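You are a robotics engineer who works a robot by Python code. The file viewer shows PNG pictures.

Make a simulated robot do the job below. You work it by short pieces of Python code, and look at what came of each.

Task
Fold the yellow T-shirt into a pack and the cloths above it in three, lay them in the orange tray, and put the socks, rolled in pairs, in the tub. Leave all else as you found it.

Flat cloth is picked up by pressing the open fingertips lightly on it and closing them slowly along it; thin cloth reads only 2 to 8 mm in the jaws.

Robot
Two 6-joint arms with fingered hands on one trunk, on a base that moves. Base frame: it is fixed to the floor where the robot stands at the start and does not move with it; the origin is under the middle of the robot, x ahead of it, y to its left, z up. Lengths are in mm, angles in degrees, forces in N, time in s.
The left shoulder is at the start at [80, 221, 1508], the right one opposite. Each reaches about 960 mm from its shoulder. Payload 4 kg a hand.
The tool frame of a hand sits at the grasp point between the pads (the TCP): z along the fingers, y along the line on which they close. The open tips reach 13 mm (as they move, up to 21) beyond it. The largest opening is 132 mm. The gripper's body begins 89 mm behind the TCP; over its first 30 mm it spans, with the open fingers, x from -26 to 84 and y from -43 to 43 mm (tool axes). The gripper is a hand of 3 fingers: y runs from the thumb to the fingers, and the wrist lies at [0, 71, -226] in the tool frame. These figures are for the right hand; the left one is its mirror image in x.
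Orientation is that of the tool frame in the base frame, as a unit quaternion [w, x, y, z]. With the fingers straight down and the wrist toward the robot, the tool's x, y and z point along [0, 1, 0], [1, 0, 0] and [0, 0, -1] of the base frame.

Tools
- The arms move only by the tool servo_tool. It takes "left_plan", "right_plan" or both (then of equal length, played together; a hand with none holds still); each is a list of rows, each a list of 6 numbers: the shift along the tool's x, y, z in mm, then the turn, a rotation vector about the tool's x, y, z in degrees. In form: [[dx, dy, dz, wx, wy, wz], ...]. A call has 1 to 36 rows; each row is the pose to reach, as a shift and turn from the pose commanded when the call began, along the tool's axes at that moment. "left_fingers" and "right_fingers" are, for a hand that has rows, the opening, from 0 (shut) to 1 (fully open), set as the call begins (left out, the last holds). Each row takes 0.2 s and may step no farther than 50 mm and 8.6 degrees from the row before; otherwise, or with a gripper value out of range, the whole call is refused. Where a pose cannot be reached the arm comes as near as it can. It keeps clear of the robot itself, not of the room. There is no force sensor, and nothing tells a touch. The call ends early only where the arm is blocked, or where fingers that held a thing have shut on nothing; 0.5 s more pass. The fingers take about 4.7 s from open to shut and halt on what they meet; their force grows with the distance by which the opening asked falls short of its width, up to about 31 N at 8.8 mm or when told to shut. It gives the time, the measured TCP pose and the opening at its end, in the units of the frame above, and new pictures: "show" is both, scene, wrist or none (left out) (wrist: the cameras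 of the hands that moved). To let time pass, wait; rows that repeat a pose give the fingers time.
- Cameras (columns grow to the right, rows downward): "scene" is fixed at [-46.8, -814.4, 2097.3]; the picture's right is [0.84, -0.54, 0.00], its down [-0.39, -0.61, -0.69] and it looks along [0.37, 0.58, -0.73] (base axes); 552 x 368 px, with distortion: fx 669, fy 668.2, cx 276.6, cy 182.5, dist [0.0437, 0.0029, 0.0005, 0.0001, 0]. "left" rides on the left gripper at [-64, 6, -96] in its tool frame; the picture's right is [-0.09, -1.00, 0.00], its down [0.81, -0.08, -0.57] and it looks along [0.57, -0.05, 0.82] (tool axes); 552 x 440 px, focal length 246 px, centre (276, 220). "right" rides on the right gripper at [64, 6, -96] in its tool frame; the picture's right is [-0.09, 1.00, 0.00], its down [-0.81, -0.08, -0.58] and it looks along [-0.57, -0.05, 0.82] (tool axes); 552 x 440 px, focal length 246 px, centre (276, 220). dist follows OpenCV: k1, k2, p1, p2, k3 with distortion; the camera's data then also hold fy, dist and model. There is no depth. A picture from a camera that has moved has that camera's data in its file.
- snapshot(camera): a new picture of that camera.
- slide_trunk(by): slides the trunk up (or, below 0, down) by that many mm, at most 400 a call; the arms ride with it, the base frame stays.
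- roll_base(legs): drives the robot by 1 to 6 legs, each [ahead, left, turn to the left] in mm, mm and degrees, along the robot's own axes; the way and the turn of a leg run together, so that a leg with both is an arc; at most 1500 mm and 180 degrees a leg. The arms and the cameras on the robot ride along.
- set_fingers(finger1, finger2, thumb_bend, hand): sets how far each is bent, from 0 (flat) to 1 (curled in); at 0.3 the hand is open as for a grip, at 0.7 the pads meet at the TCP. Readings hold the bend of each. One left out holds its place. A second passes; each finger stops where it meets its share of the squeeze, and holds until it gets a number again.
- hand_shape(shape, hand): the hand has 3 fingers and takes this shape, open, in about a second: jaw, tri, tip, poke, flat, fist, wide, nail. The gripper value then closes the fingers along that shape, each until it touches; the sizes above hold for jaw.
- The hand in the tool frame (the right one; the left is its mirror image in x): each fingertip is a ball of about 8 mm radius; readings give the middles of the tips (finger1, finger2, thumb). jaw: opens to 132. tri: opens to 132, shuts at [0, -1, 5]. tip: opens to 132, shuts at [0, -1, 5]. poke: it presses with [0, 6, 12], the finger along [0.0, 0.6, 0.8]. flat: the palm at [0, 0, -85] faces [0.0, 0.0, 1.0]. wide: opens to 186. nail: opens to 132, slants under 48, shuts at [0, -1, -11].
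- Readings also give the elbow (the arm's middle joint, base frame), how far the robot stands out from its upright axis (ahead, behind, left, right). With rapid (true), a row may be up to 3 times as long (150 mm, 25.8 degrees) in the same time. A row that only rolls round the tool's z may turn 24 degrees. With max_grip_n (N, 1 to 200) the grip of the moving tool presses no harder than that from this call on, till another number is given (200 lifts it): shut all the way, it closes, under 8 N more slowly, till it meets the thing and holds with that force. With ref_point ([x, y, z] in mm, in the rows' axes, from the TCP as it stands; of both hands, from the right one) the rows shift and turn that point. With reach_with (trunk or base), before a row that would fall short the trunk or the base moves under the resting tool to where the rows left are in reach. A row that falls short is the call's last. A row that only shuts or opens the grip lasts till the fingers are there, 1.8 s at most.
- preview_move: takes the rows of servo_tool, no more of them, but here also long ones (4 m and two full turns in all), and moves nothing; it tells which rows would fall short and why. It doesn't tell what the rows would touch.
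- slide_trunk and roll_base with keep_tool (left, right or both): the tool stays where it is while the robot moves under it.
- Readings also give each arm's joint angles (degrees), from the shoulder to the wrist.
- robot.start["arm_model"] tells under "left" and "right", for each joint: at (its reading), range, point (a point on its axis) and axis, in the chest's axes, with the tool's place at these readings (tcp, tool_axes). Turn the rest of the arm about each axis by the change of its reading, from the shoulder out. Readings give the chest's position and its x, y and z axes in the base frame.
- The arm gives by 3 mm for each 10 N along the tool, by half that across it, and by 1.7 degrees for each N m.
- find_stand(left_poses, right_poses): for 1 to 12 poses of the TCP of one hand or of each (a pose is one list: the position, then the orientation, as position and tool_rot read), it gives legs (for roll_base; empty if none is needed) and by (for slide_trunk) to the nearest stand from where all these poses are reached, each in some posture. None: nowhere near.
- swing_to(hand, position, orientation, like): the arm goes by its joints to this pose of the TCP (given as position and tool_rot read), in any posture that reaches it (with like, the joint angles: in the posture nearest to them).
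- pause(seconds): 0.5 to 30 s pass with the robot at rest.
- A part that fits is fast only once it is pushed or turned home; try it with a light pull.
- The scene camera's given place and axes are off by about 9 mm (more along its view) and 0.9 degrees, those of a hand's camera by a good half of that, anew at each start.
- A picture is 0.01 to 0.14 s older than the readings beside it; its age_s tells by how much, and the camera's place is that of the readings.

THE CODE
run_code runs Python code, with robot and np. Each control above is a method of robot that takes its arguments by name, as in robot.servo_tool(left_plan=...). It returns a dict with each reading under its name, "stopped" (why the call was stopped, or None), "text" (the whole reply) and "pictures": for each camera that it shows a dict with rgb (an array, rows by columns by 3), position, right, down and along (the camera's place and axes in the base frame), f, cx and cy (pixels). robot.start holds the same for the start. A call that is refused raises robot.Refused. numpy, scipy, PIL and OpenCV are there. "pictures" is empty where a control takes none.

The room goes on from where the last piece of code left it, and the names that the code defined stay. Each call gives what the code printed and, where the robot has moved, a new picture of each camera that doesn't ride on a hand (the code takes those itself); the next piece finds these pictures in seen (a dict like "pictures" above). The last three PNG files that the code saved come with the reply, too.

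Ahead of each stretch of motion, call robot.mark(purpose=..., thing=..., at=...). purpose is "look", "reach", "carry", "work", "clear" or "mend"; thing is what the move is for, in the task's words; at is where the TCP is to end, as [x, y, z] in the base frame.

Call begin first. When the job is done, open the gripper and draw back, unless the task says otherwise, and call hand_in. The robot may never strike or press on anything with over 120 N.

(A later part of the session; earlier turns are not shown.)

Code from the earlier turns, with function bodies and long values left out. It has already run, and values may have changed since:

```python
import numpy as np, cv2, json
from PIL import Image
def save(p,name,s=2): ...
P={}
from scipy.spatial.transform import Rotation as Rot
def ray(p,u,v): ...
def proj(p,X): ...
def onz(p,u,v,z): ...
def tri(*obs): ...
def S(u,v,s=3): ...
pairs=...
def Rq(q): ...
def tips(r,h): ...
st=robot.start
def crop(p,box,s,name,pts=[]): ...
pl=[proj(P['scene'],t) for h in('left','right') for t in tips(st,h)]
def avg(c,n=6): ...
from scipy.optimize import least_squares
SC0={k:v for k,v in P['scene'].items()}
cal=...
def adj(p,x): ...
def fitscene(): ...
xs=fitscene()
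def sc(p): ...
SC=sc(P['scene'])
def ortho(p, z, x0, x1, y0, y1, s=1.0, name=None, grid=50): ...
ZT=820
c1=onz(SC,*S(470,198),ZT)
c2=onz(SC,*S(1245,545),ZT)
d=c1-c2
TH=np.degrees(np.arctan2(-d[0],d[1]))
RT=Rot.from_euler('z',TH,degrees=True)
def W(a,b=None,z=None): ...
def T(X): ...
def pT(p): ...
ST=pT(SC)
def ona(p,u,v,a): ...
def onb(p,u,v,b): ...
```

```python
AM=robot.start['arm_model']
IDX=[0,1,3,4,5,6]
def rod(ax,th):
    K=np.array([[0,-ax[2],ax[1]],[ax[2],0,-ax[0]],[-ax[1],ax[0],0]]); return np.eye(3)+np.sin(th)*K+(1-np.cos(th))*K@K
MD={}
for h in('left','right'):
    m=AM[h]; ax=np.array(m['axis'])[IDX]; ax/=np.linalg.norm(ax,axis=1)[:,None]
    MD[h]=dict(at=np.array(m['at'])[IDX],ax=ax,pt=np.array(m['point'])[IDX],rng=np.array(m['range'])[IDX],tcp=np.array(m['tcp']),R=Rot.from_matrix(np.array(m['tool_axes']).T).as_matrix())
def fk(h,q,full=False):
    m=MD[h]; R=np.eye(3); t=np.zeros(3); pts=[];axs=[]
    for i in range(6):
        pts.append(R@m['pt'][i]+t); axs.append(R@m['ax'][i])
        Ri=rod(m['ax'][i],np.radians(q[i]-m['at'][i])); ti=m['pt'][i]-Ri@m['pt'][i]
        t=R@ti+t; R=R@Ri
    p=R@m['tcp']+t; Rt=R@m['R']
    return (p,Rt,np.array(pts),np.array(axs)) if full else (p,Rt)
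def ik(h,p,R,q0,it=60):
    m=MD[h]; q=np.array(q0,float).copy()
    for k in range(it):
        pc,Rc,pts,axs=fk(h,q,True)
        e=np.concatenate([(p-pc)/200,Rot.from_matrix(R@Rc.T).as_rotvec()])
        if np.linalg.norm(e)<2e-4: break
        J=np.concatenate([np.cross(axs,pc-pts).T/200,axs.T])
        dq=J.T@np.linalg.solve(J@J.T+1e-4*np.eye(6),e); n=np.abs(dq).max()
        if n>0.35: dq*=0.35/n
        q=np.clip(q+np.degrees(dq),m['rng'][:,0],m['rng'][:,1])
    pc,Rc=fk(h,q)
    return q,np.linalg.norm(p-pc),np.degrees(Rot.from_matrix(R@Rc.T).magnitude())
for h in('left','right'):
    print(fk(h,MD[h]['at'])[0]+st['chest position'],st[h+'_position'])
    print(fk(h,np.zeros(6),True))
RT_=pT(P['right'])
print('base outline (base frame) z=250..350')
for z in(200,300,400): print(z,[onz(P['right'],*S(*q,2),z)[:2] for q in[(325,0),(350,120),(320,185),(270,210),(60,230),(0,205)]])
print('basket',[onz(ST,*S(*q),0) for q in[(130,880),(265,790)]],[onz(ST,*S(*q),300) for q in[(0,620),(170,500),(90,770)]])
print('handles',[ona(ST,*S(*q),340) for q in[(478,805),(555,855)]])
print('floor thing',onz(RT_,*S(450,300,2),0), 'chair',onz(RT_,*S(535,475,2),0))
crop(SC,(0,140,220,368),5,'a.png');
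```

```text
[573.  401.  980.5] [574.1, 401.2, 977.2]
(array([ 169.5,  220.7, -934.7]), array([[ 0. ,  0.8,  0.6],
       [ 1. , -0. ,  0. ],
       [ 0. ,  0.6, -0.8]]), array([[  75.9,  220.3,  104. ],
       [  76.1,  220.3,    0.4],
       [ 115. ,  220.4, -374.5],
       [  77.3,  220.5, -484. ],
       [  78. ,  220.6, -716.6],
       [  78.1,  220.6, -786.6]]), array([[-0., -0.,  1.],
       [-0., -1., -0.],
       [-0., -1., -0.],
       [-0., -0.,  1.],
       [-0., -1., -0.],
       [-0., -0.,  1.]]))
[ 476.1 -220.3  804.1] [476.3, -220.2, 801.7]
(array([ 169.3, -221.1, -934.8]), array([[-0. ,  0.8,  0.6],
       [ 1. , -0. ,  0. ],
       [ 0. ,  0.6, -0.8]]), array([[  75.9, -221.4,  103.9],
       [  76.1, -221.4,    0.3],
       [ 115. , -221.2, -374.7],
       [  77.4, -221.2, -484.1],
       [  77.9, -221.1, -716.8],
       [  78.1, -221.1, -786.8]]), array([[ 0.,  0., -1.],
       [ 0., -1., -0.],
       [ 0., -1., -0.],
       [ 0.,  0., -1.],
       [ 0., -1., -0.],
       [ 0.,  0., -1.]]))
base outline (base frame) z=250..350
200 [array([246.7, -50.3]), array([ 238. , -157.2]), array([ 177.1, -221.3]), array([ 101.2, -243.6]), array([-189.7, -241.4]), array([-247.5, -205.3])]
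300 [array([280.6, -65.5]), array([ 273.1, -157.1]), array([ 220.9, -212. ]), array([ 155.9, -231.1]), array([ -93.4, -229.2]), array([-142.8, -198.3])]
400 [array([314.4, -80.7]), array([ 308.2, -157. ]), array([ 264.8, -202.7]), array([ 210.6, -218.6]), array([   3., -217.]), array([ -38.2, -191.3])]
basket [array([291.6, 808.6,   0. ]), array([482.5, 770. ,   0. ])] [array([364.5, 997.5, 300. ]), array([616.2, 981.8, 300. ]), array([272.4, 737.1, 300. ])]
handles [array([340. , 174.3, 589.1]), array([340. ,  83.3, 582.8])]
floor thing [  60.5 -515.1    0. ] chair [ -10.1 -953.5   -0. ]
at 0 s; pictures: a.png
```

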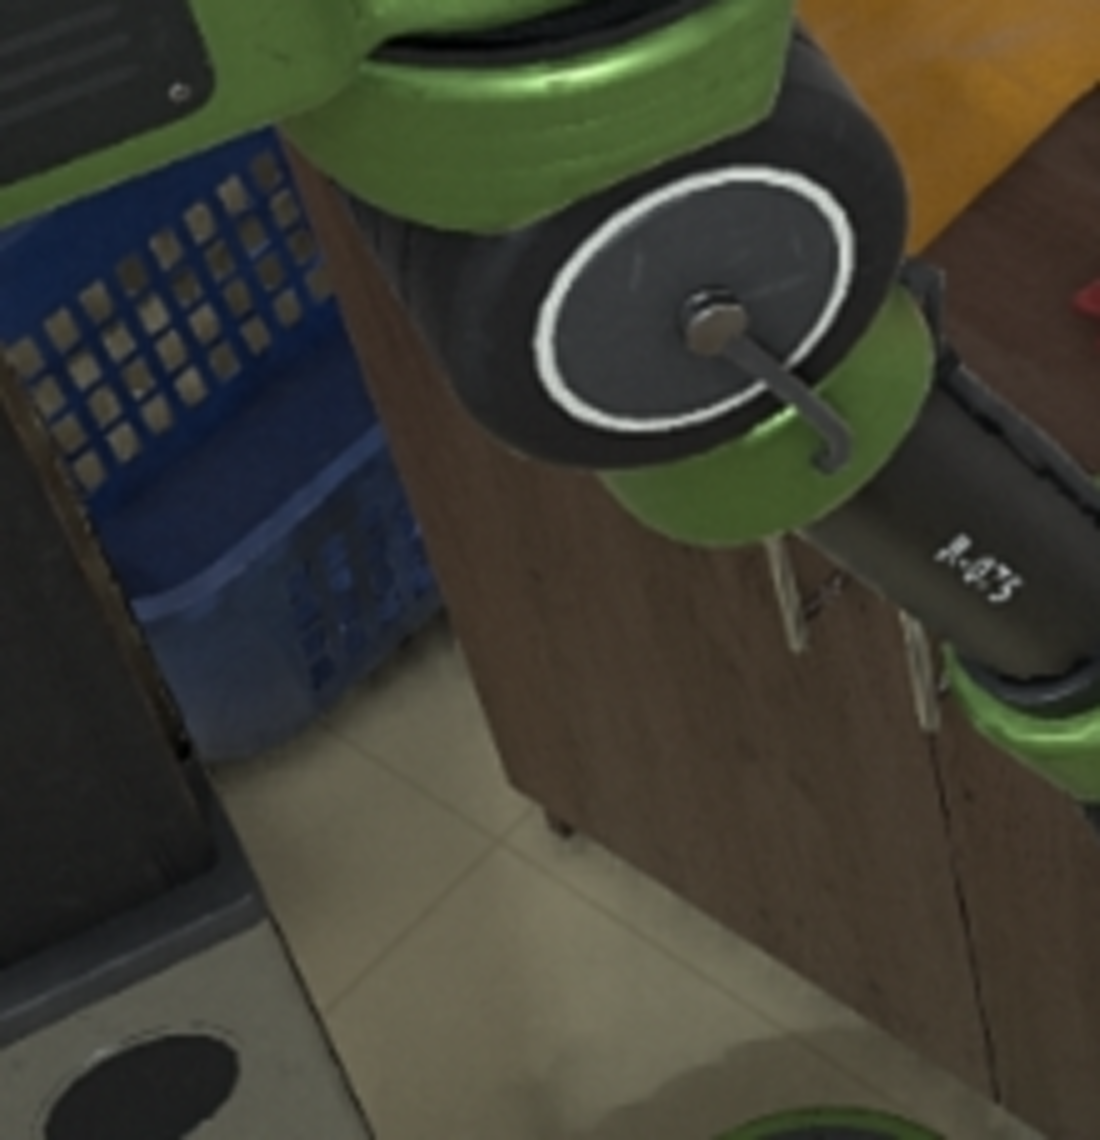

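```python
def ori(yaw,tilt=0,pitch=0):
    """dresser frame. yaw: heading of tool y (0=+a, 90=+b). tilt: about tool y; pitch: about tool x (after yaw)."""
    R0=np.array([[0,1,0],[1,0,0],[0,0,-1.]]).T
    return Rot.from_euler('z',yaw,degrees=True).as_matrix()@R0@Rot.from_euler('y',tilt,degrees=True).as_matrix()@Rot.from_euler('x',pitch,degrees=True).as_matrix()
def oz(yaw,fwd=0,side=0):
    """yaw as above; then fingers leaned toward +a by fwd, toward +b by side"""
    return Rot.from_euler('x',side,degrees=True).as_matrix()@Rot.from_euler('y',-fwd,degrees=True).as_matrix()@ori(yaw)
def stand(a,b,hd,z): return (np.array([a,b,z],float),Rot.from_euler('z',hd,degrees=True).as_matrix())
rng=np.random.default_rng(0)
def solve(h,stn,p,R,q0=None,n=1):
    c,Rc=stn; pc=Rc.T@(np.array(p,float)-c); Rr=Rc.T@R
    if q0 is None: q0=[0,15,70,0,-80,0]
    q,e,ea=ik(h,pc,Rr,q0)
    return q,e,ea
def allsol(h,stn,p,R,n=24):
    out=[]
    for i in range(n):
        q0=[rng.uniform(-40,40),rng.uniform(0,50),rng.uniform(30,110),rng.uniform(-150,150),rng.uniform(-100,100),rng.uniform(-160,160)]
        q,e,ea=solve(h,stn,p,R,q0)
        if e<1 and ea<.5 and not any(np.abs(q-o).max()<3 for o in out): out.append(q)
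    return out
def caps(h,stn,q):
    c,Rc=stn; p,R,pts,axs=fk(h,q,True); f=lambda x:Rc@x+c
    sx=1 if h=='right' else -1
    return [(f(pts[1]),f(pts[2]),60),(f(pts[2]),f(pts[3]),62),(f(pts[3]),f(pts[4]),45),(f(pts[4]+axs[4]*25),f(pts[4]-axs[4]*25),48),(f(pts[4]),f(p+R@[0,0,-115]),45),(f(p+R@[0,0,-115]),f(p+R@[0,0,-20]),36),(f(p+R@[0,0,-115]),f(p+R@[sx*68,6,-100]),18)]
def segd(a,b,c,d):
    s=np.linspace(0,1,12)[:,None]; A=a+(b-a)*s; B=c+(d-c)*s
    return np.linalg.norm(A[:,None]-B[None],axis=2).min()
def clear2(stn,ql,qr):
    return min(segd(a,b,c,d)-r-r2 for a,b,r in caps('left',stn,ql) for c,d,r2 in caps('right',stn,qr))
for zc in(1508,1400):
  stn=stand(0,287,0,zc)
  for far in('right','left'):
    near='left' if far=='right' else 'right'
    print('z',zc,'far',far)
    for ang in(0,90,180):
        c,s=np.cos(np.radians(ang)),np.sin(np.radians(ang))
        pf=[635,212-110*c,830+110*s]; pn=[440,212-55*c,830+55*s]
        Q={}
        for h,p in((far,pf),(near,pn)):
            R=ori(90 if h=='left' else -90)
            Q[h],e,ea=solve(h,stn,p,R,[0,15,70,45 if h=='left' else -45,-80,-60 if h=='left' else 60])
            print('   ',ang,h,Q[h],round(e),round(ea))
        print('    clear',round(clear2(stn,Q['left'],Q['right'])))
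stn=stand(0,287,0,1508)
print(allsol('right',stn,[635,100,830],ori(-90)));print(allsol('left',stn,[440,160,830],ori(90)))
```

```text
z 1508 far right
    0 right [  3.5  42.3  18.1  43.  -69.9  67.6] 0 0
    0 left [-37.7  14.2  65.4  36.8 -58.4 113.9] 0 0
    clear 79
    90 right [ -7.7  30.2  59.7  39.8 -85.   95.9] 0 0
    90 left [-31.8   7.1  84.   35.3 -71.2 116.2] 0 0
    clear 52
    180 right [-18.4  37.8  30.3  41.5 -60.8  91.1] 31 2
    180 left [-25.1   4.4  78.1  38.9 -68.3 104.9] 0 0
    clear 47
z 1508 far left
    0 left [-31.   44.6  22.1  35.7 -50.3 105. ] 79 7
    0 right [ -3.2  -1.5  84.8  40.3 -82.9  88.2] 0 0
    clear 29
    90 left [-21.9  39.2  44.1  39.2 -71.  102.9] 0 0
    90 right [-11.7  -1.6  94.2  39.2 -84.6 100.8] 0 0
    clear 73
    180 left [-11.6  51.6   2.   49.8 -54.1  70.6] 20 2
    180 right [-19.8   2.   80.9  39.5 -72.  100.9] 0 0
    clear 87
z 1400 far right
    0 right [  3.5  29.4  60.6  39.9 -92.4  87.4] 0 0
    0 left [-37.6  11.9  86.7  32.  -74.2 125.6] 0 0
    clear 51
    90 right [ -7.7  31.   76.4  40.1 -98.5 107.1] 0 0
    90 left [-31.8   8.2 100.7  33.3 -86.  126.4] 0 0
    clear 31
    180 right [-18.4  35.8  49.9  39.2 -75.  101.6] 0 0
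    180 left [-25.1   3.   97.8  36.  -83.  116.4] 0 0
    clear 33
z 1400 far left
    0 left [-31.   58.6   7.1  43.1 -51.4  98.4] 17 1
    0 right [ -3.2  -2.6 104.1  40.3 -96.8 100. ] 0 0
    clear 61
    90 left [-21.9  37.8  64.7  36.8 -86.2 114.9] 0 0
    90 right [-11.7  -0.1 110.6  39.5 -98.5 112.2] 0 0
    clear 73
    180 left [-11.6  31.6  56.9  39.6 -81.5  98.1] 0 0
    180 right [-19.8   0.8 100.4  37.3 -86.4 112.4] 0 0
    clear 79
[array([   3.7,   42.4,   17.9, -137. ,   70. , -112.6]), array([  3.8,  42.4,  17.7,  43. , -69.9,  67.4])]
[array([-37.4,  13.9,  65.8,  36.8, -58.7, 113.7]), array([ -37.4,   13.9,   65.9, -143.2,   58.7,  -66.3])]
at 0 s; pictures: none, as the robot has not moved
```

```python
from scipy.interpolate import PchipInterpolator, CubicSpline
from scipy.spatial.transform import RotationSpline
RTm=RT.as_matrix()
LAST=[robot.start]; CMD={}; LOG=[]
def meas(h,r=None):
    r=r or LAST[0]; return T(r[h+'_position']),RTm.T@Rq(r[h+'_tool_rot']).as_matrix()
def sync(hs=('left','right')):
    for h in hs: CMD[h]=meas(h)
sync()
def curstand():
    r=LAST[0]; return T(r['chest position']),RTm.T@Rot.from_matrix(np.array(r['chest axes']).T).as_matrix()
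def curq(h): return np.array(LAST[0][h+'_joint angles'])[IDX]
def tipsT(h,r=None):
    r=r or LAST[0]; return T(tips(r,h))
def rang(A,B): return np.degrees(Rot.from_matrix(A.T@B).magnitude())
def ease(n,ramp=2.0,a=True,b=True):
    t=(np.arange(n*20)+.5)/20; v=np.ones_like(t)
    if a: v=np.minimum(v,0.15+t/ramp)
    if b: v=np.minimum(v,0.15+(n-t)/ramp)
    s=np.cumsum(v); return (s/s[-1])[19::20]
def path(ways,v=40,w=7.5,start=None,a=True,b=True,ramp=2.0):
    """ways: {hand:[(p,R),...]} equal counts; v may be a list, one per leg"""
    hs=list(ways); K=len(ways[hs[0]]); vs=v if hasattr(v,'__len__') else [v]*K
    WP={h:[(start or CMD)[h]]+[(np.array(p,float),R) for p,R in ways[h]] for h in hs}
    d=[max(1e-3,max(max(np.linalg.norm(WP[h][i+1][0]-WP[h][i][0])/vs[i],rang(WP[h][i][1],WP[h][i+1][1])/w) for h in hs)) for i in range(K)]
    t=np.concatenate([[0],np.cumsum(d)])
    n=max(1,int(np.ceil(t[-1]+0.36*ramp*(a+b)-0.2)))
    while True:
        s=ease(n,ramp,a,b)*t[-1]; out={}
        for h in hs:
            Ps=PchipInterpolator(t,np.array([x[0] for x in WP[h]]))(s)
            Rs=Rot.from_matrix(np.array([x[1] for x in WP[h]]))
            mid=Rs[len(Rs)//2] if K>1 else Rs[0]
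            rv=PchipInterpolator(t,(mid.inv()*Rs).as_rotvec())(s)
            out[h]=list(zip(Ps,(mid*Rot.from_rotvec(rv)).as_matrix()))
        ok=all(np.linalg.norm(x[0]-y[0])<48 and rang(x[1],y[1])<8.3 for h in hs for x,y in zip([WP[h][0]]+out[h],out[h]))
        if ok: return out
        n+=1
def endof(pl): 
    e=dict(CMD); e.update({h:pl[h][-1] for h in pl}); return e
def cat(*pls):
    return {h:sum([p[h] for p in pls],[]) for h in pls[0]}
BOX={'shelf':([545,-548,1125],[835,-45,1152]),'trayfront':([555,-537,1150],[562,-53,1212]),'wall':([826,-2000,0],[1000,2000,3000]),'top':([360,-335,0],[826,562,820])}
def boxd(A,lo,hi): return np.linalg.norm(np.maximum(0,np.maximum(np.array(lo)-A,A-np.array(hi))),axis=1).min()
def check(pl,stn=None,q=None,verbose=False):
    stn=stn or curstand(); q=dict(q or {h:curq(h) for h in('left','right')})
    n=len(next(iter(pl.values()))); worst={h:[0,0,999,0] for h in pl}; cl=999; bd={k:(999,) for k in BOX}
    for i in range(n):
        for h in pl:
            qn,e,ea=solve(h,stn,*pl[h][i],q[h]); m=MD[h]['rng']
            wv=worst[h]; worst[h]=[max(wv[0],e),max(wv[1],ea),min(wv[2],np.minimum(qn-m[:,0],m[:,1]-qn).min()),max(wv[3],np.abs(qn-q[h]).max())]; q[h]=qn
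            for j,(a,b,r) in enumerate(caps(h,stn,qn)):
                A=a+(b-a)*np.linspace(0,1,10)[:,None]
                for k in BOX:
                    if j==5 and k=='top': continue
                    dd=boxd(A,*BOX[k])-r
                    if dd<bd[k][0]: bd[k]=(round(dd),h[0],j,i)
            if verbose: print(i,h,qn,round(e))
        cl=min(cl,clear2(stn,q['left'],q['right']))
    print('rows',n,{h:np.round(worst[h],1).tolist() for h in pl},'arms',round(cl),bd); print('   q',{h:q[h].round().tolist() for h in pl}); return q
def run(pl,fl=None,fr=None,show=None,quiet=False,**kw):
    n=len(next(iter(pl.values())))
    for k in range(0,n,36):
        args=dict(kw)
        for h in pl:
            p0,R0=CMD[h]
            args[h+'_plan']=[np.concatenate([R0.T@(p-p0),np.degrees(Rot.from_matrix(R0.T@R).as_rotvec())]).round(3).tolist() for p,R in pl[h][k:k+36]]
        if k==0:
            if fl is not None: args['left_fingers']=float(fl)
            if fr is not None: args['right_fingers']=float(fr)
        r=robot.servo_tool(**args); LAST[0]=r; LOG.append(r)
        for h in pl: CMD[h]=pl[h][k:k+36][-1]
        if r['stopped']:
            print('STOPPED',r['text']); sync(list(pl)); break
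    if not quiet: rep(list(pl))
    return r
def rep(hs=('left','right')):
    r=LAST[0]
    for h in hs:
        p,R=meas(h); print('t',r['time'],h,p,'err',p-CMD[h][0],round(rang(R,CMD[h][1]),1),'gap',r[h+'_finger_gap'],'tips',r[h+'_fingertips'],'tipz',tipsT(h)[:,2])
def mark(purpose,thing,p): robot.mark(purpose=purpose,thing=thing,at=[round(float(x),1) for x in W(p)])
def snap(c,n=3):
    p=avg(c,n); return pT(sc(p)) if c=='scene' else pT(p)
def B2T(p,R): return T(p),RTm.T@R
pl=path({'left':[B2T([535,320,1040],Rot.from_euler('z',45,degrees=True).as_matrix()@ori(0,0,-0)@np.eye(3)),B2T([480,220,1110],oz(90,35))],
         'right':[B2T([450,-225,930],oz(-35,10)),B2T([450,-170,1110],oz(-90,35))]},v=45)
pl['left']=path({'left':[B2T([480,220,1110],oz(90,35))]},v=240/ (len(pl['right'])-2),w=7)['left']
print(len(pl['left']),len(pl['right']))
while len(pl['left'])<len(pl['right']): pl['left'].append(pl['left'][-1])
while len(pl['right'])<len(pl['left']): pl['right'].append(pl['right'][-1])
check(pl,verbose=True)
```

```text
18 18
0 left [  17.2   15.2   90.4  -11.8 -115.   -16.3] 3
0 right [   0.3   16.6   58.2    0.9 -114.6    1.3] 0
1 left [  17.3   14.5   92.7   -7.9 -115.   -11.6] 14
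1 right [   1.1   14.    64.6    2.9 -115.     4.3] 9
2 left [  17.4   13.7   95.5   -3.3 -115.    -5.9] 24
2 right [   2.    11.4   71.2    5.5 -115.     8. ] 20
3 left [  17.6   12.8   98.3    1.6 -115.     0.2] 33
3 right [   2.9    9.    77.3    8.3 -115.    12.2] 28
4 left [  17.9   11.8  101.1    6.8 -115.     6.7] 40
4 right [   3.9    7.    83.    11.4 -115.    16.9] 35
5 left [  18.1   10.7  103.9   12.  -115.    13.5] 44
5 right [   4.8    5.2   88.4   14.7 -115.    21.9] 41
6 left [  18.3    9.5  106.6   17.3 -115.    20.4] 45
6 right [   5.7    3.5   93.4   18.1 -115.    27.3] 44
7 left [  18.5    8.2  109.2   22.4 -115.    27.4] 44
7 right [   6.5    2.1   98.1   21.7 -115.    33.1] 45
8 left [  18.6    6.8  111.8   27.2 -115.    34.2] 39
8 right [   7.2    0.9  102.5   25.2 -115.    39.1] 44
9 left [  18.6    5.3  114.4   31.6 -115.    40.9] 32
9 right [   7.8   -0.5  107.    29.  -115.    45.2] 40
10 left [  18.5    3.6  117.    35.6 -115.    47.3] 24
10 right [   8.4   -2.1  111.5   32.7 -115.    51.2] 32
11 left [  18.2    1.8  119.7   39.  -115.    53.4] 13
11 right [   8.8   -3.9  116.    36.2 -115.    57.2] 22
12 left [  17.9   -0.1  122.4   41.9 -115.    59.2] 1
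12 right [   9.1   -5.8  120.7   39.3 -115.    62.9] 8
13 left [  17.5   -2.1  125.2   44.2 -111.9   64.7] 0
13 right [   9.1   -7.9  125.3   41.8 -112.7   68.4] 0
14 left [  16.9   -4.2  127.9   46.  -108.1   70. ] 0
14 right [   8.7  -10.1  129.8   43.5 -107.4   73.8] 0
15 left [  16.    -6.4  130.6   47.1 -103.9   75. ] 0
15 right [   7.6  -12.5  134.2   44.  -101.1   79.1] 0
16 left [ 15.   -8.4 133.   47.6 -99.9  79.3] 0
16 right [  5.8 -14.6 137.8  43.4 -94.8  83.9] 0
17 left [ 14.5  -9.3 134.   47.7 -98.   81.2] 0
17 right [  4.7 -15.5 139.3  42.6 -91.6  86.2] 0
rows 18 {'left': [45.3, 11.1, 0.0, 6.9], 'right': [44.9, 11.1, 0.0, 6.6]} arms 301 {'shelf': (30, 'l', 5, 17), 'trayfront': (45, 'l', 5, 17), 'wall': (113, 'l', 5, 1), 'top': (70, 'r', 6, 0)}
   q {'left': [14.0, -9.0, 134.0, 48.0, -98.0, 81.0], 'right': [5.0, -16.0, 139.0, 43.0, -92.0, 86.0]}
at 0 s; pictures: none, as the robot has not moved
```

```python
def fkT(h,q,stn=None):
    c,Rc=stn or curstand(); p,R=fk(h,q); return Rc@p+c,Rc@R
def jpath(ways,v=45,w=7.8,guess=None,stn=None,q0=None,start=None):
    """blend through joint space; ways: {hand:[(p,R),...]}"""
    stn=stn or curstand(); start=start or CMD; D={}
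    for h in ways:
        q=solve(h,stn,*start[h],(q0 or {}).get(h,curq(h)))[0]; Q=[q]
        for i,(p,R) in enumerate(ways[h]):
            g=(guess or {}).get(h,q); q,e,ea=solve(h,stn,p,R,g)
            if e>1 or ea>1: print('unreached',h,i,round(e),round(ea),q)
            Q.append(q)
        Q=np.array(Q); t=np.concatenate([[0],np.cumsum(np.linalg.norm(np.diff(Q,axis=0),axis=1)+1e-3)])
        f=PchipInterpolator(t,Q); s=np.linspace(0,t[-1],200); X=[fkT(h,f(x),stn) for x in s]
        c=np.concatenate([[0],np.cumsum([max(np.linalg.norm(a[0]-b[0])/v,rang(a[1],b[1])/w,1e-6) for a,b in zip(X,X[1:])])])
        D[h]=(f,s,c)
    n=int(np.ceil(max(d[2][-1] for d in D.values())+1.5)); out={}
    for h,(f,s,c) in D.items():
        out[h]=[fkT(h,f(np.interp(x*c[-1],c,s)),stn) for x in ease(n)]
        out[h][-1]=(np.array(ways[h][-1][0],float),ways[h][-1][1])
    return out
pl=jpath({'left':[B2T([490,215,1060],oz(90,35))],'right':[B2T([460,-170,1060],oz(-90,35))]})
check(pl)
for i in range(0,len(pl['right']),2): print(pl['left'][i][0],pl['right'][i][0])
```

```text
rows 15 {'left': [0.0, 0.0, 1.3, 7.2], 'right': [0.0, 0.0, 2.5, 6.1]} arms 296 {'shelf': (35, 'l', 5, 14), 'trayfront': (43, 'l', 6, 11), 'wall': (114, 'l', 5, 0), 'top': (65, 'r', 6, 0)}
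   q {'left': [13.0, -11.0, 127.0, 46.0, -91.0, 75.0], 'right': [5.0, -17.0, 132.0, 43.0, -85.0, 80.0]}
[686.2 134.3 978.1] [ 353.1 -393.3  803.2]
[680.9 114.7 984.7] [ 370.1 -398.4  816.6]
[668.5  95.3 994.5] [ 382.1 -400.8  841.1]
[ 649.6   76.8 1005.8] [ 387.4 -399.   874.7]
[ 624.7   58.  1018.1] [ 386.  -391.8  916.2]
[ 594.6   38.  1031.7] [ 378.4 -378.1  965. ]
[ 559.7   16.2 1047.8] [ 365.1 -357.1 1020.7]
[ 535.1    1.6 1060. ] [ 353.9 -339.5 1060. ]
at 0 s; pictures: none, as the robot has not moved
```

```python
mark('reach','yellow T-shirt',pl['right'][-1][0])
r=run(pl,fl=0.36,fr=0.36)
D=W([-5,287,0])[:2]-np.array(r['robot x, y, heading'][:2]); th=np.radians(TH-r['robot x, y, heading'][2])
tw=Rot.from_euler('z',-th/2).apply([*D,0])[:2]/(np.sin(th/2)/(th/2)); print(D,tw)
mark('reach','yellow T-shirt',[455,117,1060])
r=robot.roll_base(legs=[[float(tw[0]),float(tw[1]),float(np.degrees(th))]]); LAST[0]=r; sync(); print(r['text'])
print(T([*r['robot x, y, heading'][:2],0]))
```

```text
t 4.4 left [ 534.     1.7 1061. ] err [-1.1  0.2  1. ] 0.1 gap 47.7 tips [[-11.9, 32.0, 4.6], [11.8, 32.2, 4.4], [-0.2, -32.2, 3.7]] tipz [1064.1 1050.7 1058. ]
t 4.4 right [ 352.1 -339.2 1060.7] err [-1.8  0.3  0.7] 0.2 gap 47.4 tips [[12.9, 31.4, 4.8], [-11.2, 31.1, 5.3], [0.1, -32.9, 4.7]] tipz [1064.3 1050.1 1056.8]
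[-119.1  263.7] [-63.6 284.3]
time: 7.0
left_position: [241.9, 653.5, 1060.9]
left_tool_rot: [0.294, -0.196, 0.933, 0.062]
left_finger_gap: 47.7
left_shape: jaw
left_bend: [0.56, 0.56, 0.56]
left_fingertips: [[-11.9, 32.0, 4.6], [11.8, 32.2, 4.4], [-0.2, -32.2, 3.7]]
left_joint angles: [13.0, -11.8, 0.0, 127.4, 46.4, -90.9, 75.4]
left_elbow: [-166.0, 470.0, 1133.0]
right_position: [368.4, 288.4, 1061.0]
right_tool_rot: [-0.06, 0.933, 0.196, 0.295]
right_finger_gap: 47.4
right_shape: jaw
right_bend: [0.56, 0.56, 0.55]
right_fingertips: [[12.9, 31.4, 4.8], [-11.2, 31.1, 5.3], [0.1, -32.9, 4.7]]
right_joint angles: [4.6, -17.8, 0.0, 132.3, 42.6, -84.7, 80.0]
right_elbow: [-31.0, 64.0, 1139.0]
trunk travel left (down, up): [-760.0, 80.0]
robot x, y, heading: [-119.2, 258.5, 23.7]
stands out: [510.0, 290.0, 350.0, 300.0]
chest position: [-118.5, 261.9, 1507.7]
chest axes: [[0.9161, 0.401, -0.0008], [-0.401, 0.9161, -0.0014], [0.0002, 0.0016, 1.0]]
[ -6.1 284.6   0. ]
at 7 s; pictures: scene
```

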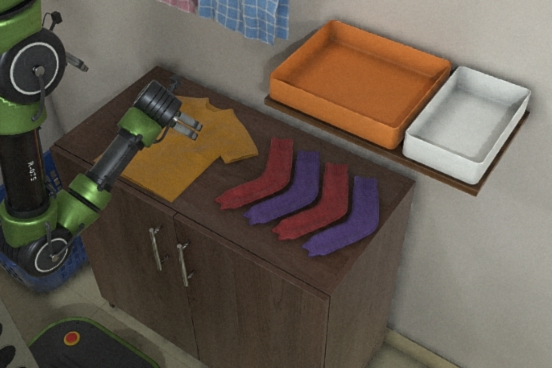

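```python
A1={c:snap(c,5) for c in('scene','left','right')}; R1=LAST[0]
mark('reach','yellow T-shirt',CMD['right'][0]-[0,0,100])
r=robot.slide_trunk(by=-100); LAST[0]=r; sync(); rep(); print(r['chest position'])
A2={c:snap(c,5) for c in('scene','left','right')}; R2=r
Image.fromarray(np.vstack([np.hstack([A1['left']['rgb'],A1['right']['rgb']]),np.hstack([A2['left']['rgb'],A2['right']['rgb']])])).resize((1656,1320),Image.LANCZOS).save('a.png')
crop(A1['scene'],(30,0,400,300),4,'b.png',[proj(A1['scene'],t) for h in('left','right') for t in tipsT(h,R1)])
ortho(A1['scene'],ZT,330,850,-360,600,1.5,'c.png');
```

```text
t 8.7 left [482.6 501.3 962. ] err [0. 0. 0.] 0.0 gap 47.7 tips [[-11.9, 32.0, 4.6], [11.8, 32.2, 4.4], [-0.2, -32.2, 3.7]] tipz [965.1 951.7 959. ]
t 8.7 right [453.3 115.7 961.8] err [0. 0. 0.] 0.0 gap 47.4 tips [[12.9, 31.4, 4.8], [-11.2, 31.1, 5.3], [0.1, -32.9, 4.7]] tipz [965.4 951.1 957.9]
[-117.2, 260.2, 1407.9]
at 9 s; pictures: scene, a.png, b.png, c.png
```

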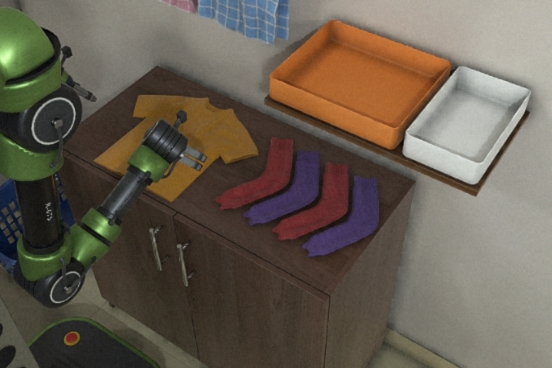

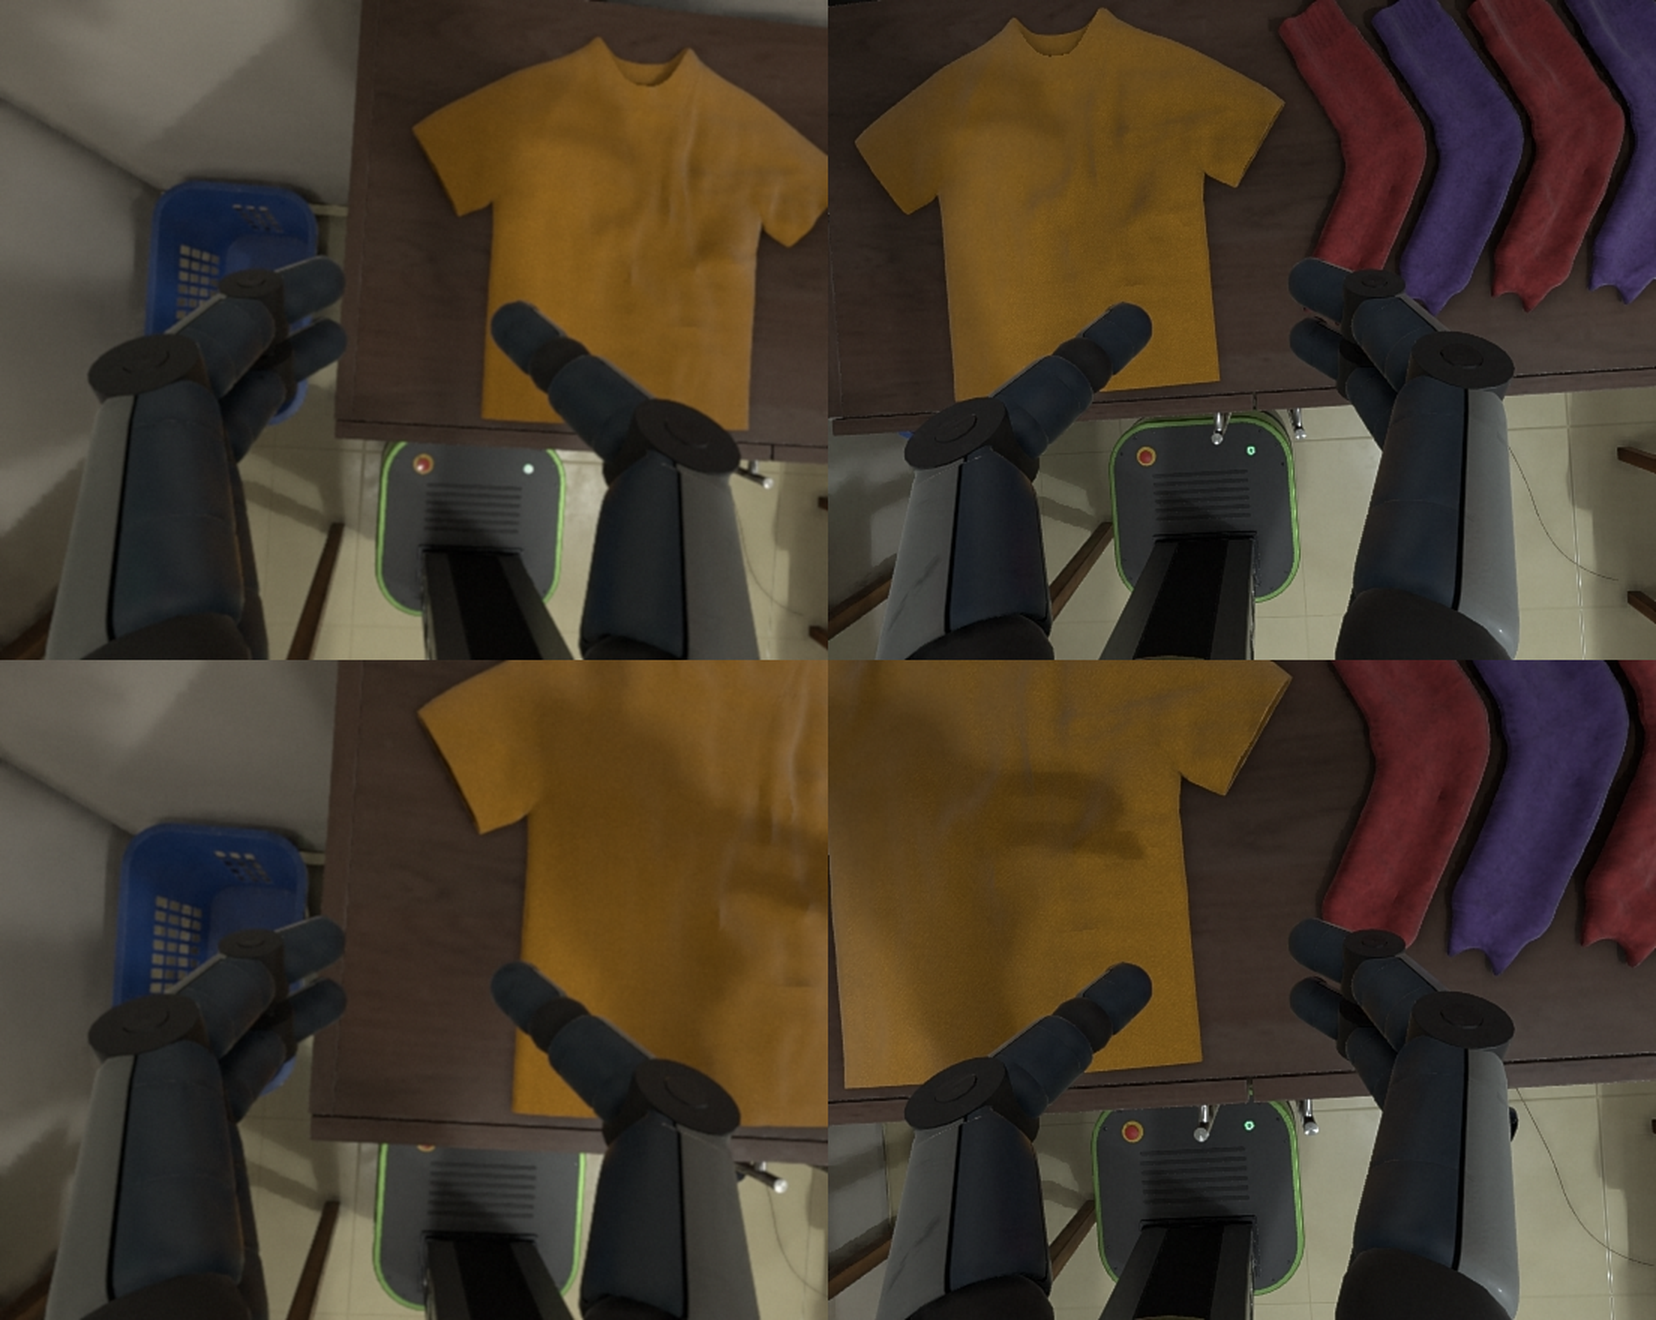

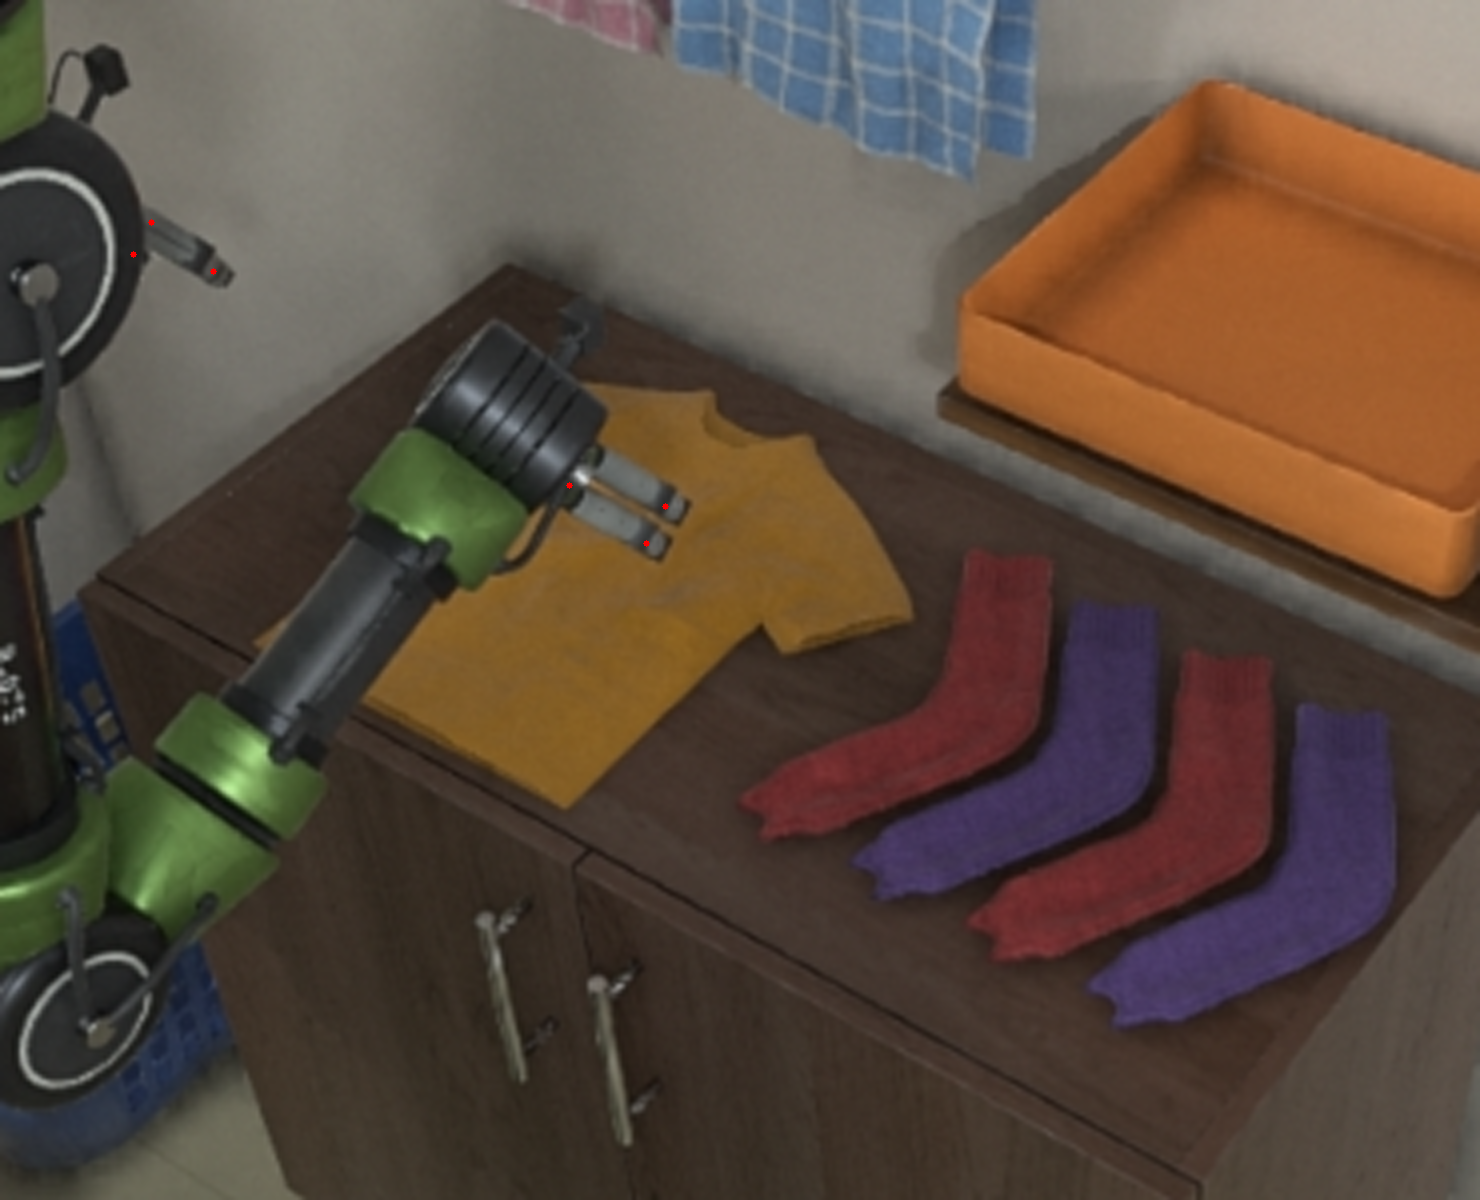

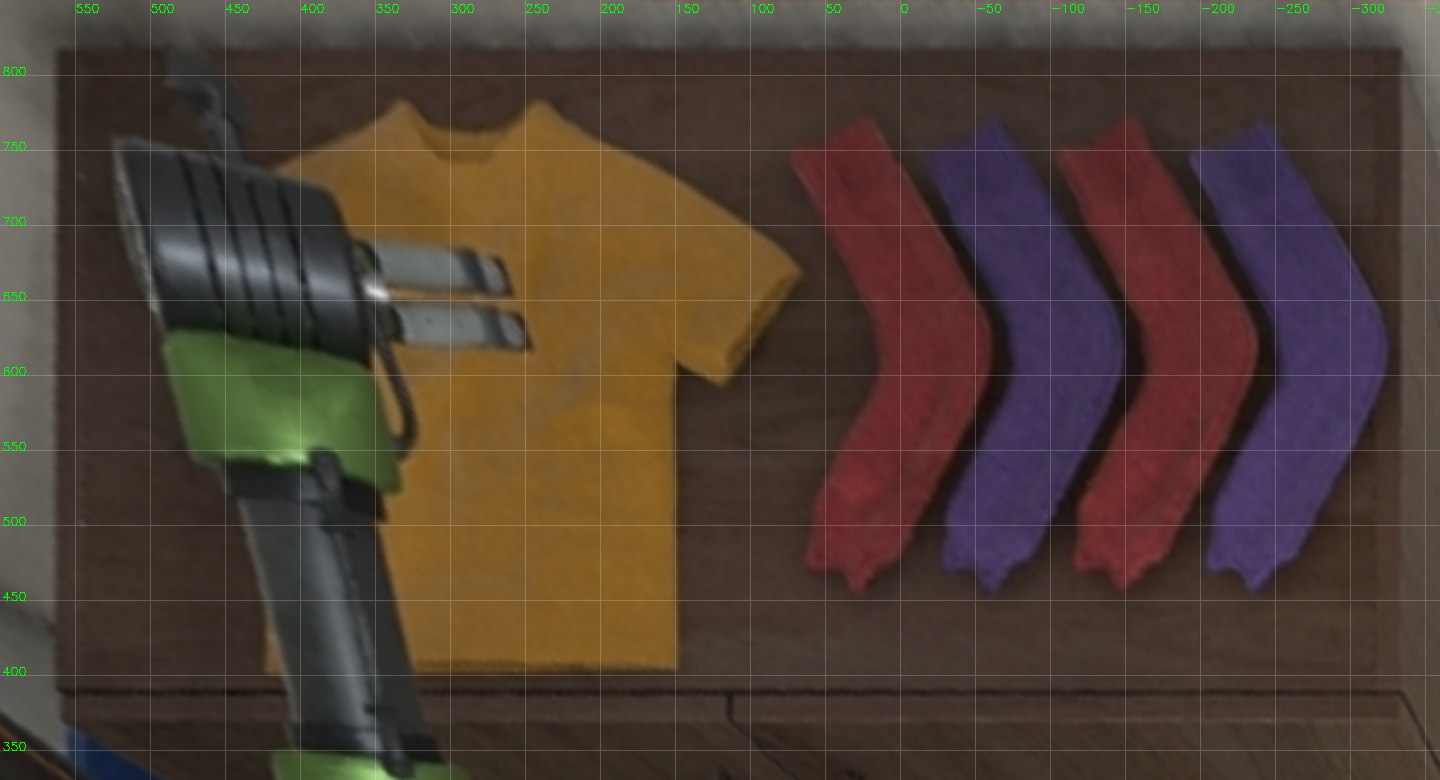

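```python
def C(u,v): 
    u,v=S(u,v,1.5); return u%552,v%440
obsL1={'sLt':(412,129),'sLl':(459,217),'aL':(492,204),'hL':(481,417),'hR':(748,429),'aR':(762,232),'sRl':(791,248),'cL':(600,37),'cR':(690,47),'FL':(335,420),'gap':(772,447)}
obsR1={'sLt':(855,141),'sLl':(908,214),'aL':(939,200),'hR':(1220,380),'aR':(1205,175),'sRl':(1238,187),'sRt':(1285,102),'cL':(1016,17),'cR':(1103,8),'gap':(1254,394)}
obsL2={'sLt':(417,711),'sLl':(480,834),'aL':(528,814),'hL':(512,1113),'FL':(312,1114)}
obsR2={'hL':(846,1087),'hR':(1202,1061),'aR':(1181,772),'sRl':(1227,796),'sRt':(1292,677),'gap':(1248,1078)}
obsS={'hR':(567,809),'aR':(762,624),'sRl':(783,654),'sRt':(913,618),'cR':(811,434),'cL':(711,390),'hL':(254,641),'FL':(97,579),'BL':(508,261),'gap':(589,848)}
obsL0={'sRl':(1014,96),'aR':(941,206),'cR':(591,408),'cL':(624,509),'BL':(646,662)}
OB=[]
for cam,p,o in(('left',A1['left'],obsL1),('right',A1['right'],obsR1),('left',A2['left'],obsL2),('right',A2['right'],obsR2)):
    OB+=[(cam,p,k,C(*uv)) for k,uv in o.items()]
S0=pT(SC0)
OB+=[('scene',S0,k,(S(*uv,4)[0]+30,S(*uv,4)[1])) for k,uv in obsS.items()]
OB+=[('left',pT(P['left']),k,S(*uv,2)) for k,uv in obsL0.items()]
def adjc(p,x):
    """correction in the camera's own axes"""
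    q=dict(p); M=np.array([p['right'],p['down'],p['along']]).T; M2=M@Rot.from_rotvec(np.radians(x[:3])).as_matrix()
    q['right'],q['down'],q['along']=M2.T; q['position']=p['position']+M@x[3:6]; return q
names=sorted({o[2] for o in OB})
X0=np.array([tri(*[(o[1],*o[3]) for o in OB if o[2]==k])[0] for k in names])
# fingertip ball centres seen by the hand cameras (thumb, finger1, finger2)
FT=[('left',A2['left'],tipsT('left',R2)[2],C(515,986)),('left',A2['left'],tipsT('left',R2)[0],C(321,943)),('left',A2['left'],tipsT('left',R2)[1],C(324,1001)),
    ('right',A2['right'],tipsT('right',R2)[2],C(1128,986)),('right',A2['right'],tipsT('right',R2)[0],C(1313,943)),('right',A2['right'],tipsT('right',R2)[1],C(1311,1001))]
for f in FT: print(f[0],proj(f[1],f[2]),np.array(f[3]))
def res(x):
    cx={'left':x[:6],'right':x[6:12],'scene':x[12:18]}; X=x[18:].reshape(-1,3); r=[]
    for cam,p,k,uv in OB: r.append((proj(adjc(p,cx[cam]),X[names.index(k)])-uv)/0.8)
    for Xc,uv in cal: r.append((proj(adjc(S0,cx['scene']),T(Xc))-uv)/0.7)
    for cam,p,Xc,uv in FT: r.append((proj(adjc(p,cx[cam]),Xc)-uv)/2.0)
    r+=[x[0:3]/.35,x[3:6]/3,x[6:9]/.35,x[9:12]/3,x[12:15]/.6,x[15:18]/6]
    r.append([(X[names.index('FL'),2]-X[names.index(k),2])/1 for k in('BL','gap')])
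    return np.concatenate(r)
s=least_squares(res,np.concatenate([np.zeros(18),X0.ravel()]),loss='soft_l1')
CX={'left':s.x[:6],'right':s.x[6:12],'scene':s.x[12:18]}
print({k:v.round(2).tolist() for k,v in CX.items()},np.sqrt(np.mean(s.fun**2)))
for k,X in zip(names,s.x[18:].reshape(-1,3)): print(k,X)
print(s.fun[2*len(OB):2*len(OB)+20])
```

```text
left [342.3 213.4] [343.2 217.2]
left [208.7 180.1] [213.8 188.5]
left [211.3 222.7] [215.8 227.2]
right [209.6 214.3] [199.8 217.2]
right [342.7 179.6] [323.2 188.5]
right [338.9 222.3] [321.8 227.2]
{'left': [-0.12, -0.42, 0.28, -0.64, -2.51, -1.82], 'right': [-0.02, -0.2, -0.29, 7.65, -2.43, -6.41], 'scene': [-0.15, -0.78, 0.11, -1.15, -0.21, -0.77]} 0.7634132563106331
BL [820.4 566.  816.6]
FL [388.3 562.5 816.7]
aL [610.3 425.4 820.1]
aR [608.  148.7 820.5]
cL [783.6 331.  820.4]
cR [783.1 239.1 820.8]
gap [388.5 116.4 816.8]
hL [400.  421.1 821.3]
hR [404.5 148.3 821.3]
sLl [594.2 458.4 821.5]
sLt [674.4 509.4 822.5]
sRl [592.4 118.  821.1]
sRt [670.6  65.9 821. ]
[-0.6  0.5  0.8 -0.7  0.3 -0.5 -0.4  0.6  0.7  0.2 -0.4 -1.3 -0.2  0.1
 -0.3  0.8  0.4 -0.7  0.3 -0.1]
at 9 s; pictures: none, as the robot has not moved
```

```python
ZT=817
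def snap(c,n=3):
    p=avg(c,n); return adjc(pT(p),CX[c])
def views(z=None,box=(330,850,-20,600),s=1.5,cams=('left','right','scene')):
    V={c:snap(c) for c in cams}
    hc=[c for c in cams if c!='scene']
    if hc: Image.fromarray(np.hstack([V[c]['rgb'] for c in hc])).resize((828*len(hc),660),Image.LANCZOS).save('hands.png')
    if 'scene' in cams: ortho(V['scene'],z or ZT+4,*box,s,'top.png')
    return V
G=34/132
pl=path({'left':[([445,300,930],oz(90,15)),([424,180,865],oz(90)),([424,175,842],oz(90))],
         'right':[([560,108,930],oz(-95,15)),([650,103,865],oz(-100)),([654,103,842],oz(-100))]},v=[42,38,15])
check(pl)
mark('reach','yellow T-shirt',pl['right'][-1][0])
run(pl,fl=G,fr=G)
V=views()
```

```text
rows 12 {'left': [0.0, 0.0, 18.9, 8.2], 'right': [0.0, 0.0, 16.3, 12.8]} arms 58 {'shelf': (14, 'r', 3, 6), 'trayfront': (28, 'r', 3, 6), 'wall': (88, 'r', 6, 10), 'top': (92, 'l', 4, 11)}
   q {'left': [-37.0, 9.0, 92.0, 32.0, -76.0, 126.0], 'right': [3.0, 31.0, 58.0, 40.0, -85.0, 95.0]}
t 12.3 left [423.5 174.5 841.8] err [-0.5 -0.5 -0.2] 0.2 gap 34.2 tips [[-11.7, 24.4, 5.3], [11.4, 25.2, 5.0], [0.0, -26.0, 4.3]] tipz [836.4 836.8 837.5]
t 12.3 right [653.5 103.6 840.5] err [-0.5  0.6 -1.5] 0.2 gap 34.9 tips [[12.5, 24.6, 4.2], [-11.6, 24.8, 5.3], [0.2, -25.5, 4.4]] tipz [836.2 835.2 836.2]
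at 12 s; pictures: scene, hands.png, top.png
```

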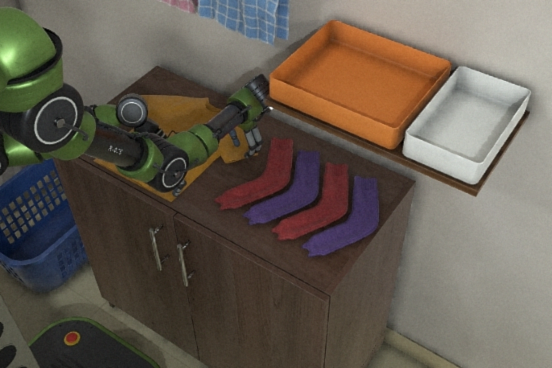

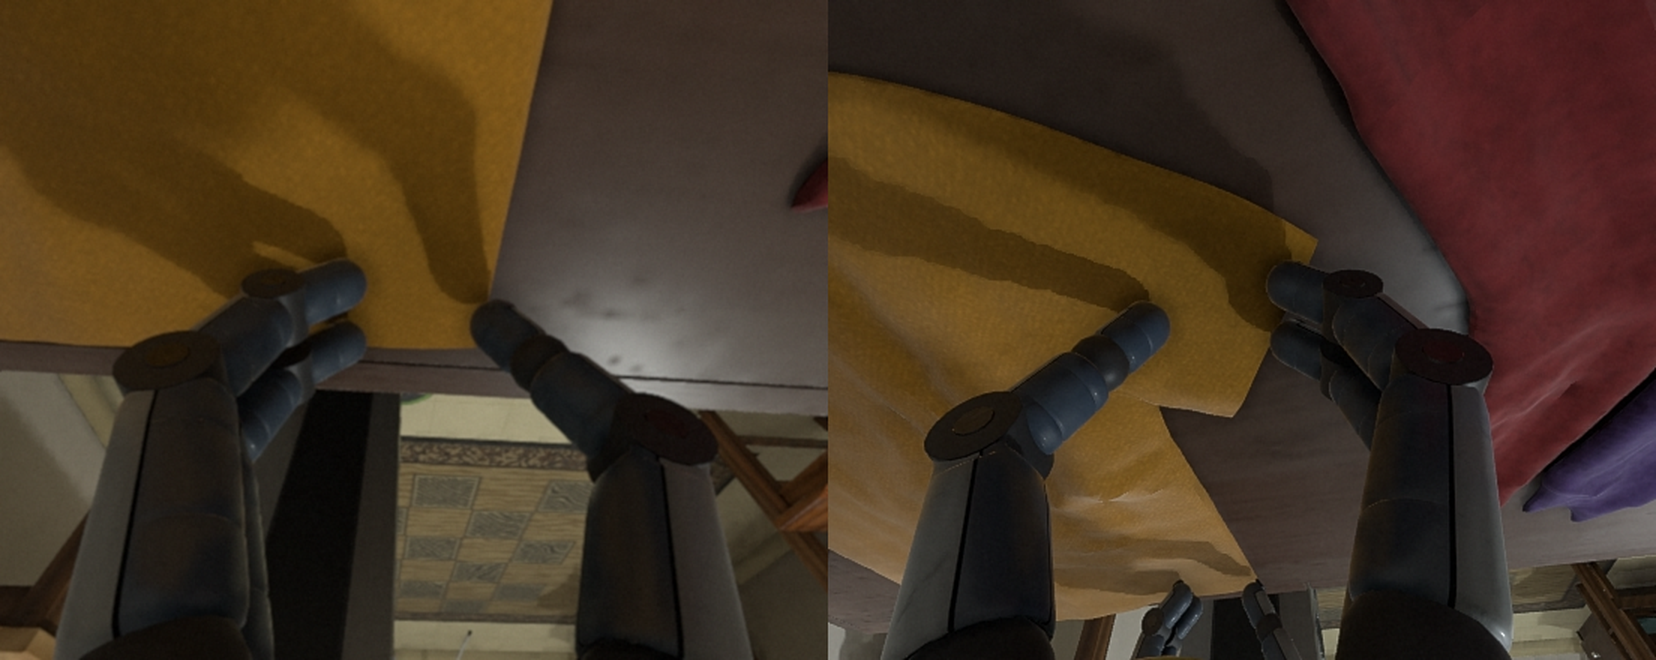

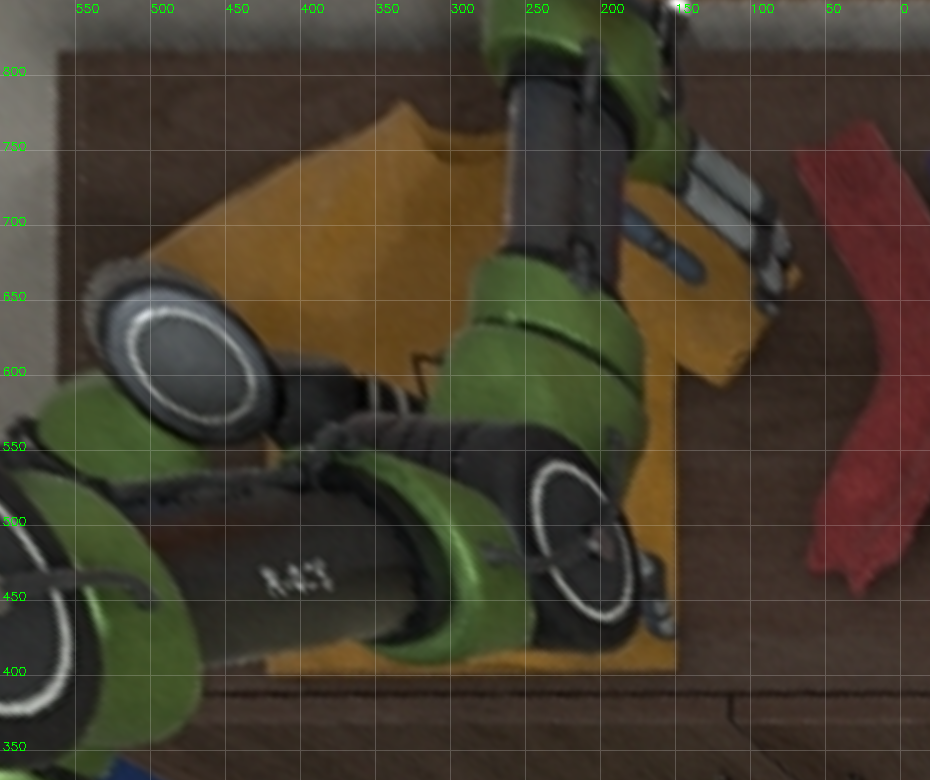

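```python
pl=path({'left':[([424,179,832],oz(90))],'right':[([655,107,833],oz(-100))]},v=6)
mark('reach','yellow T-shirt',pl['right'][-1][0])
run(pl)
def zoom(cams=('left','right'),box=(130,110,420,330),s=3,name='zoom.png'):
    ims=[]
    for c in cams:
        p=snap(c); ims.append(cv2.resize(p['rgb'][box[1]:box[3],box[0]:box[2]],None,fx=s,fy=s,interpolation=cv2.INTER_CUBIC))
    im=np.hstack(ims).astype(float); im=(255*(im/255)**0.75).astype('uint8'); Image.fromarray(im).save(name)
zoom()
```

```text
t 13.8 left [424.  178.1 835.7] err [ 0.  -0.9  3.7] 0.0 gap 34.2 tips [[-11.7, 24.2, 5.8], [11.8, 23.8, 4.9], [0.0, -26.0, 4.3]] tipz [829.9 830.8 831.4]
t 13.8 right [655.1 107.  836. ] err [0.1 0.  3. ] 0.2 gap 33.6 tips [[12.1, 26.0, 5.3], [-11.6, 24.8, 5.3], [-0.2, -24.8, 4.0]] tipz [830.8 830.7 831.9]
at 14 s; pictures: scene, zoom.png
```

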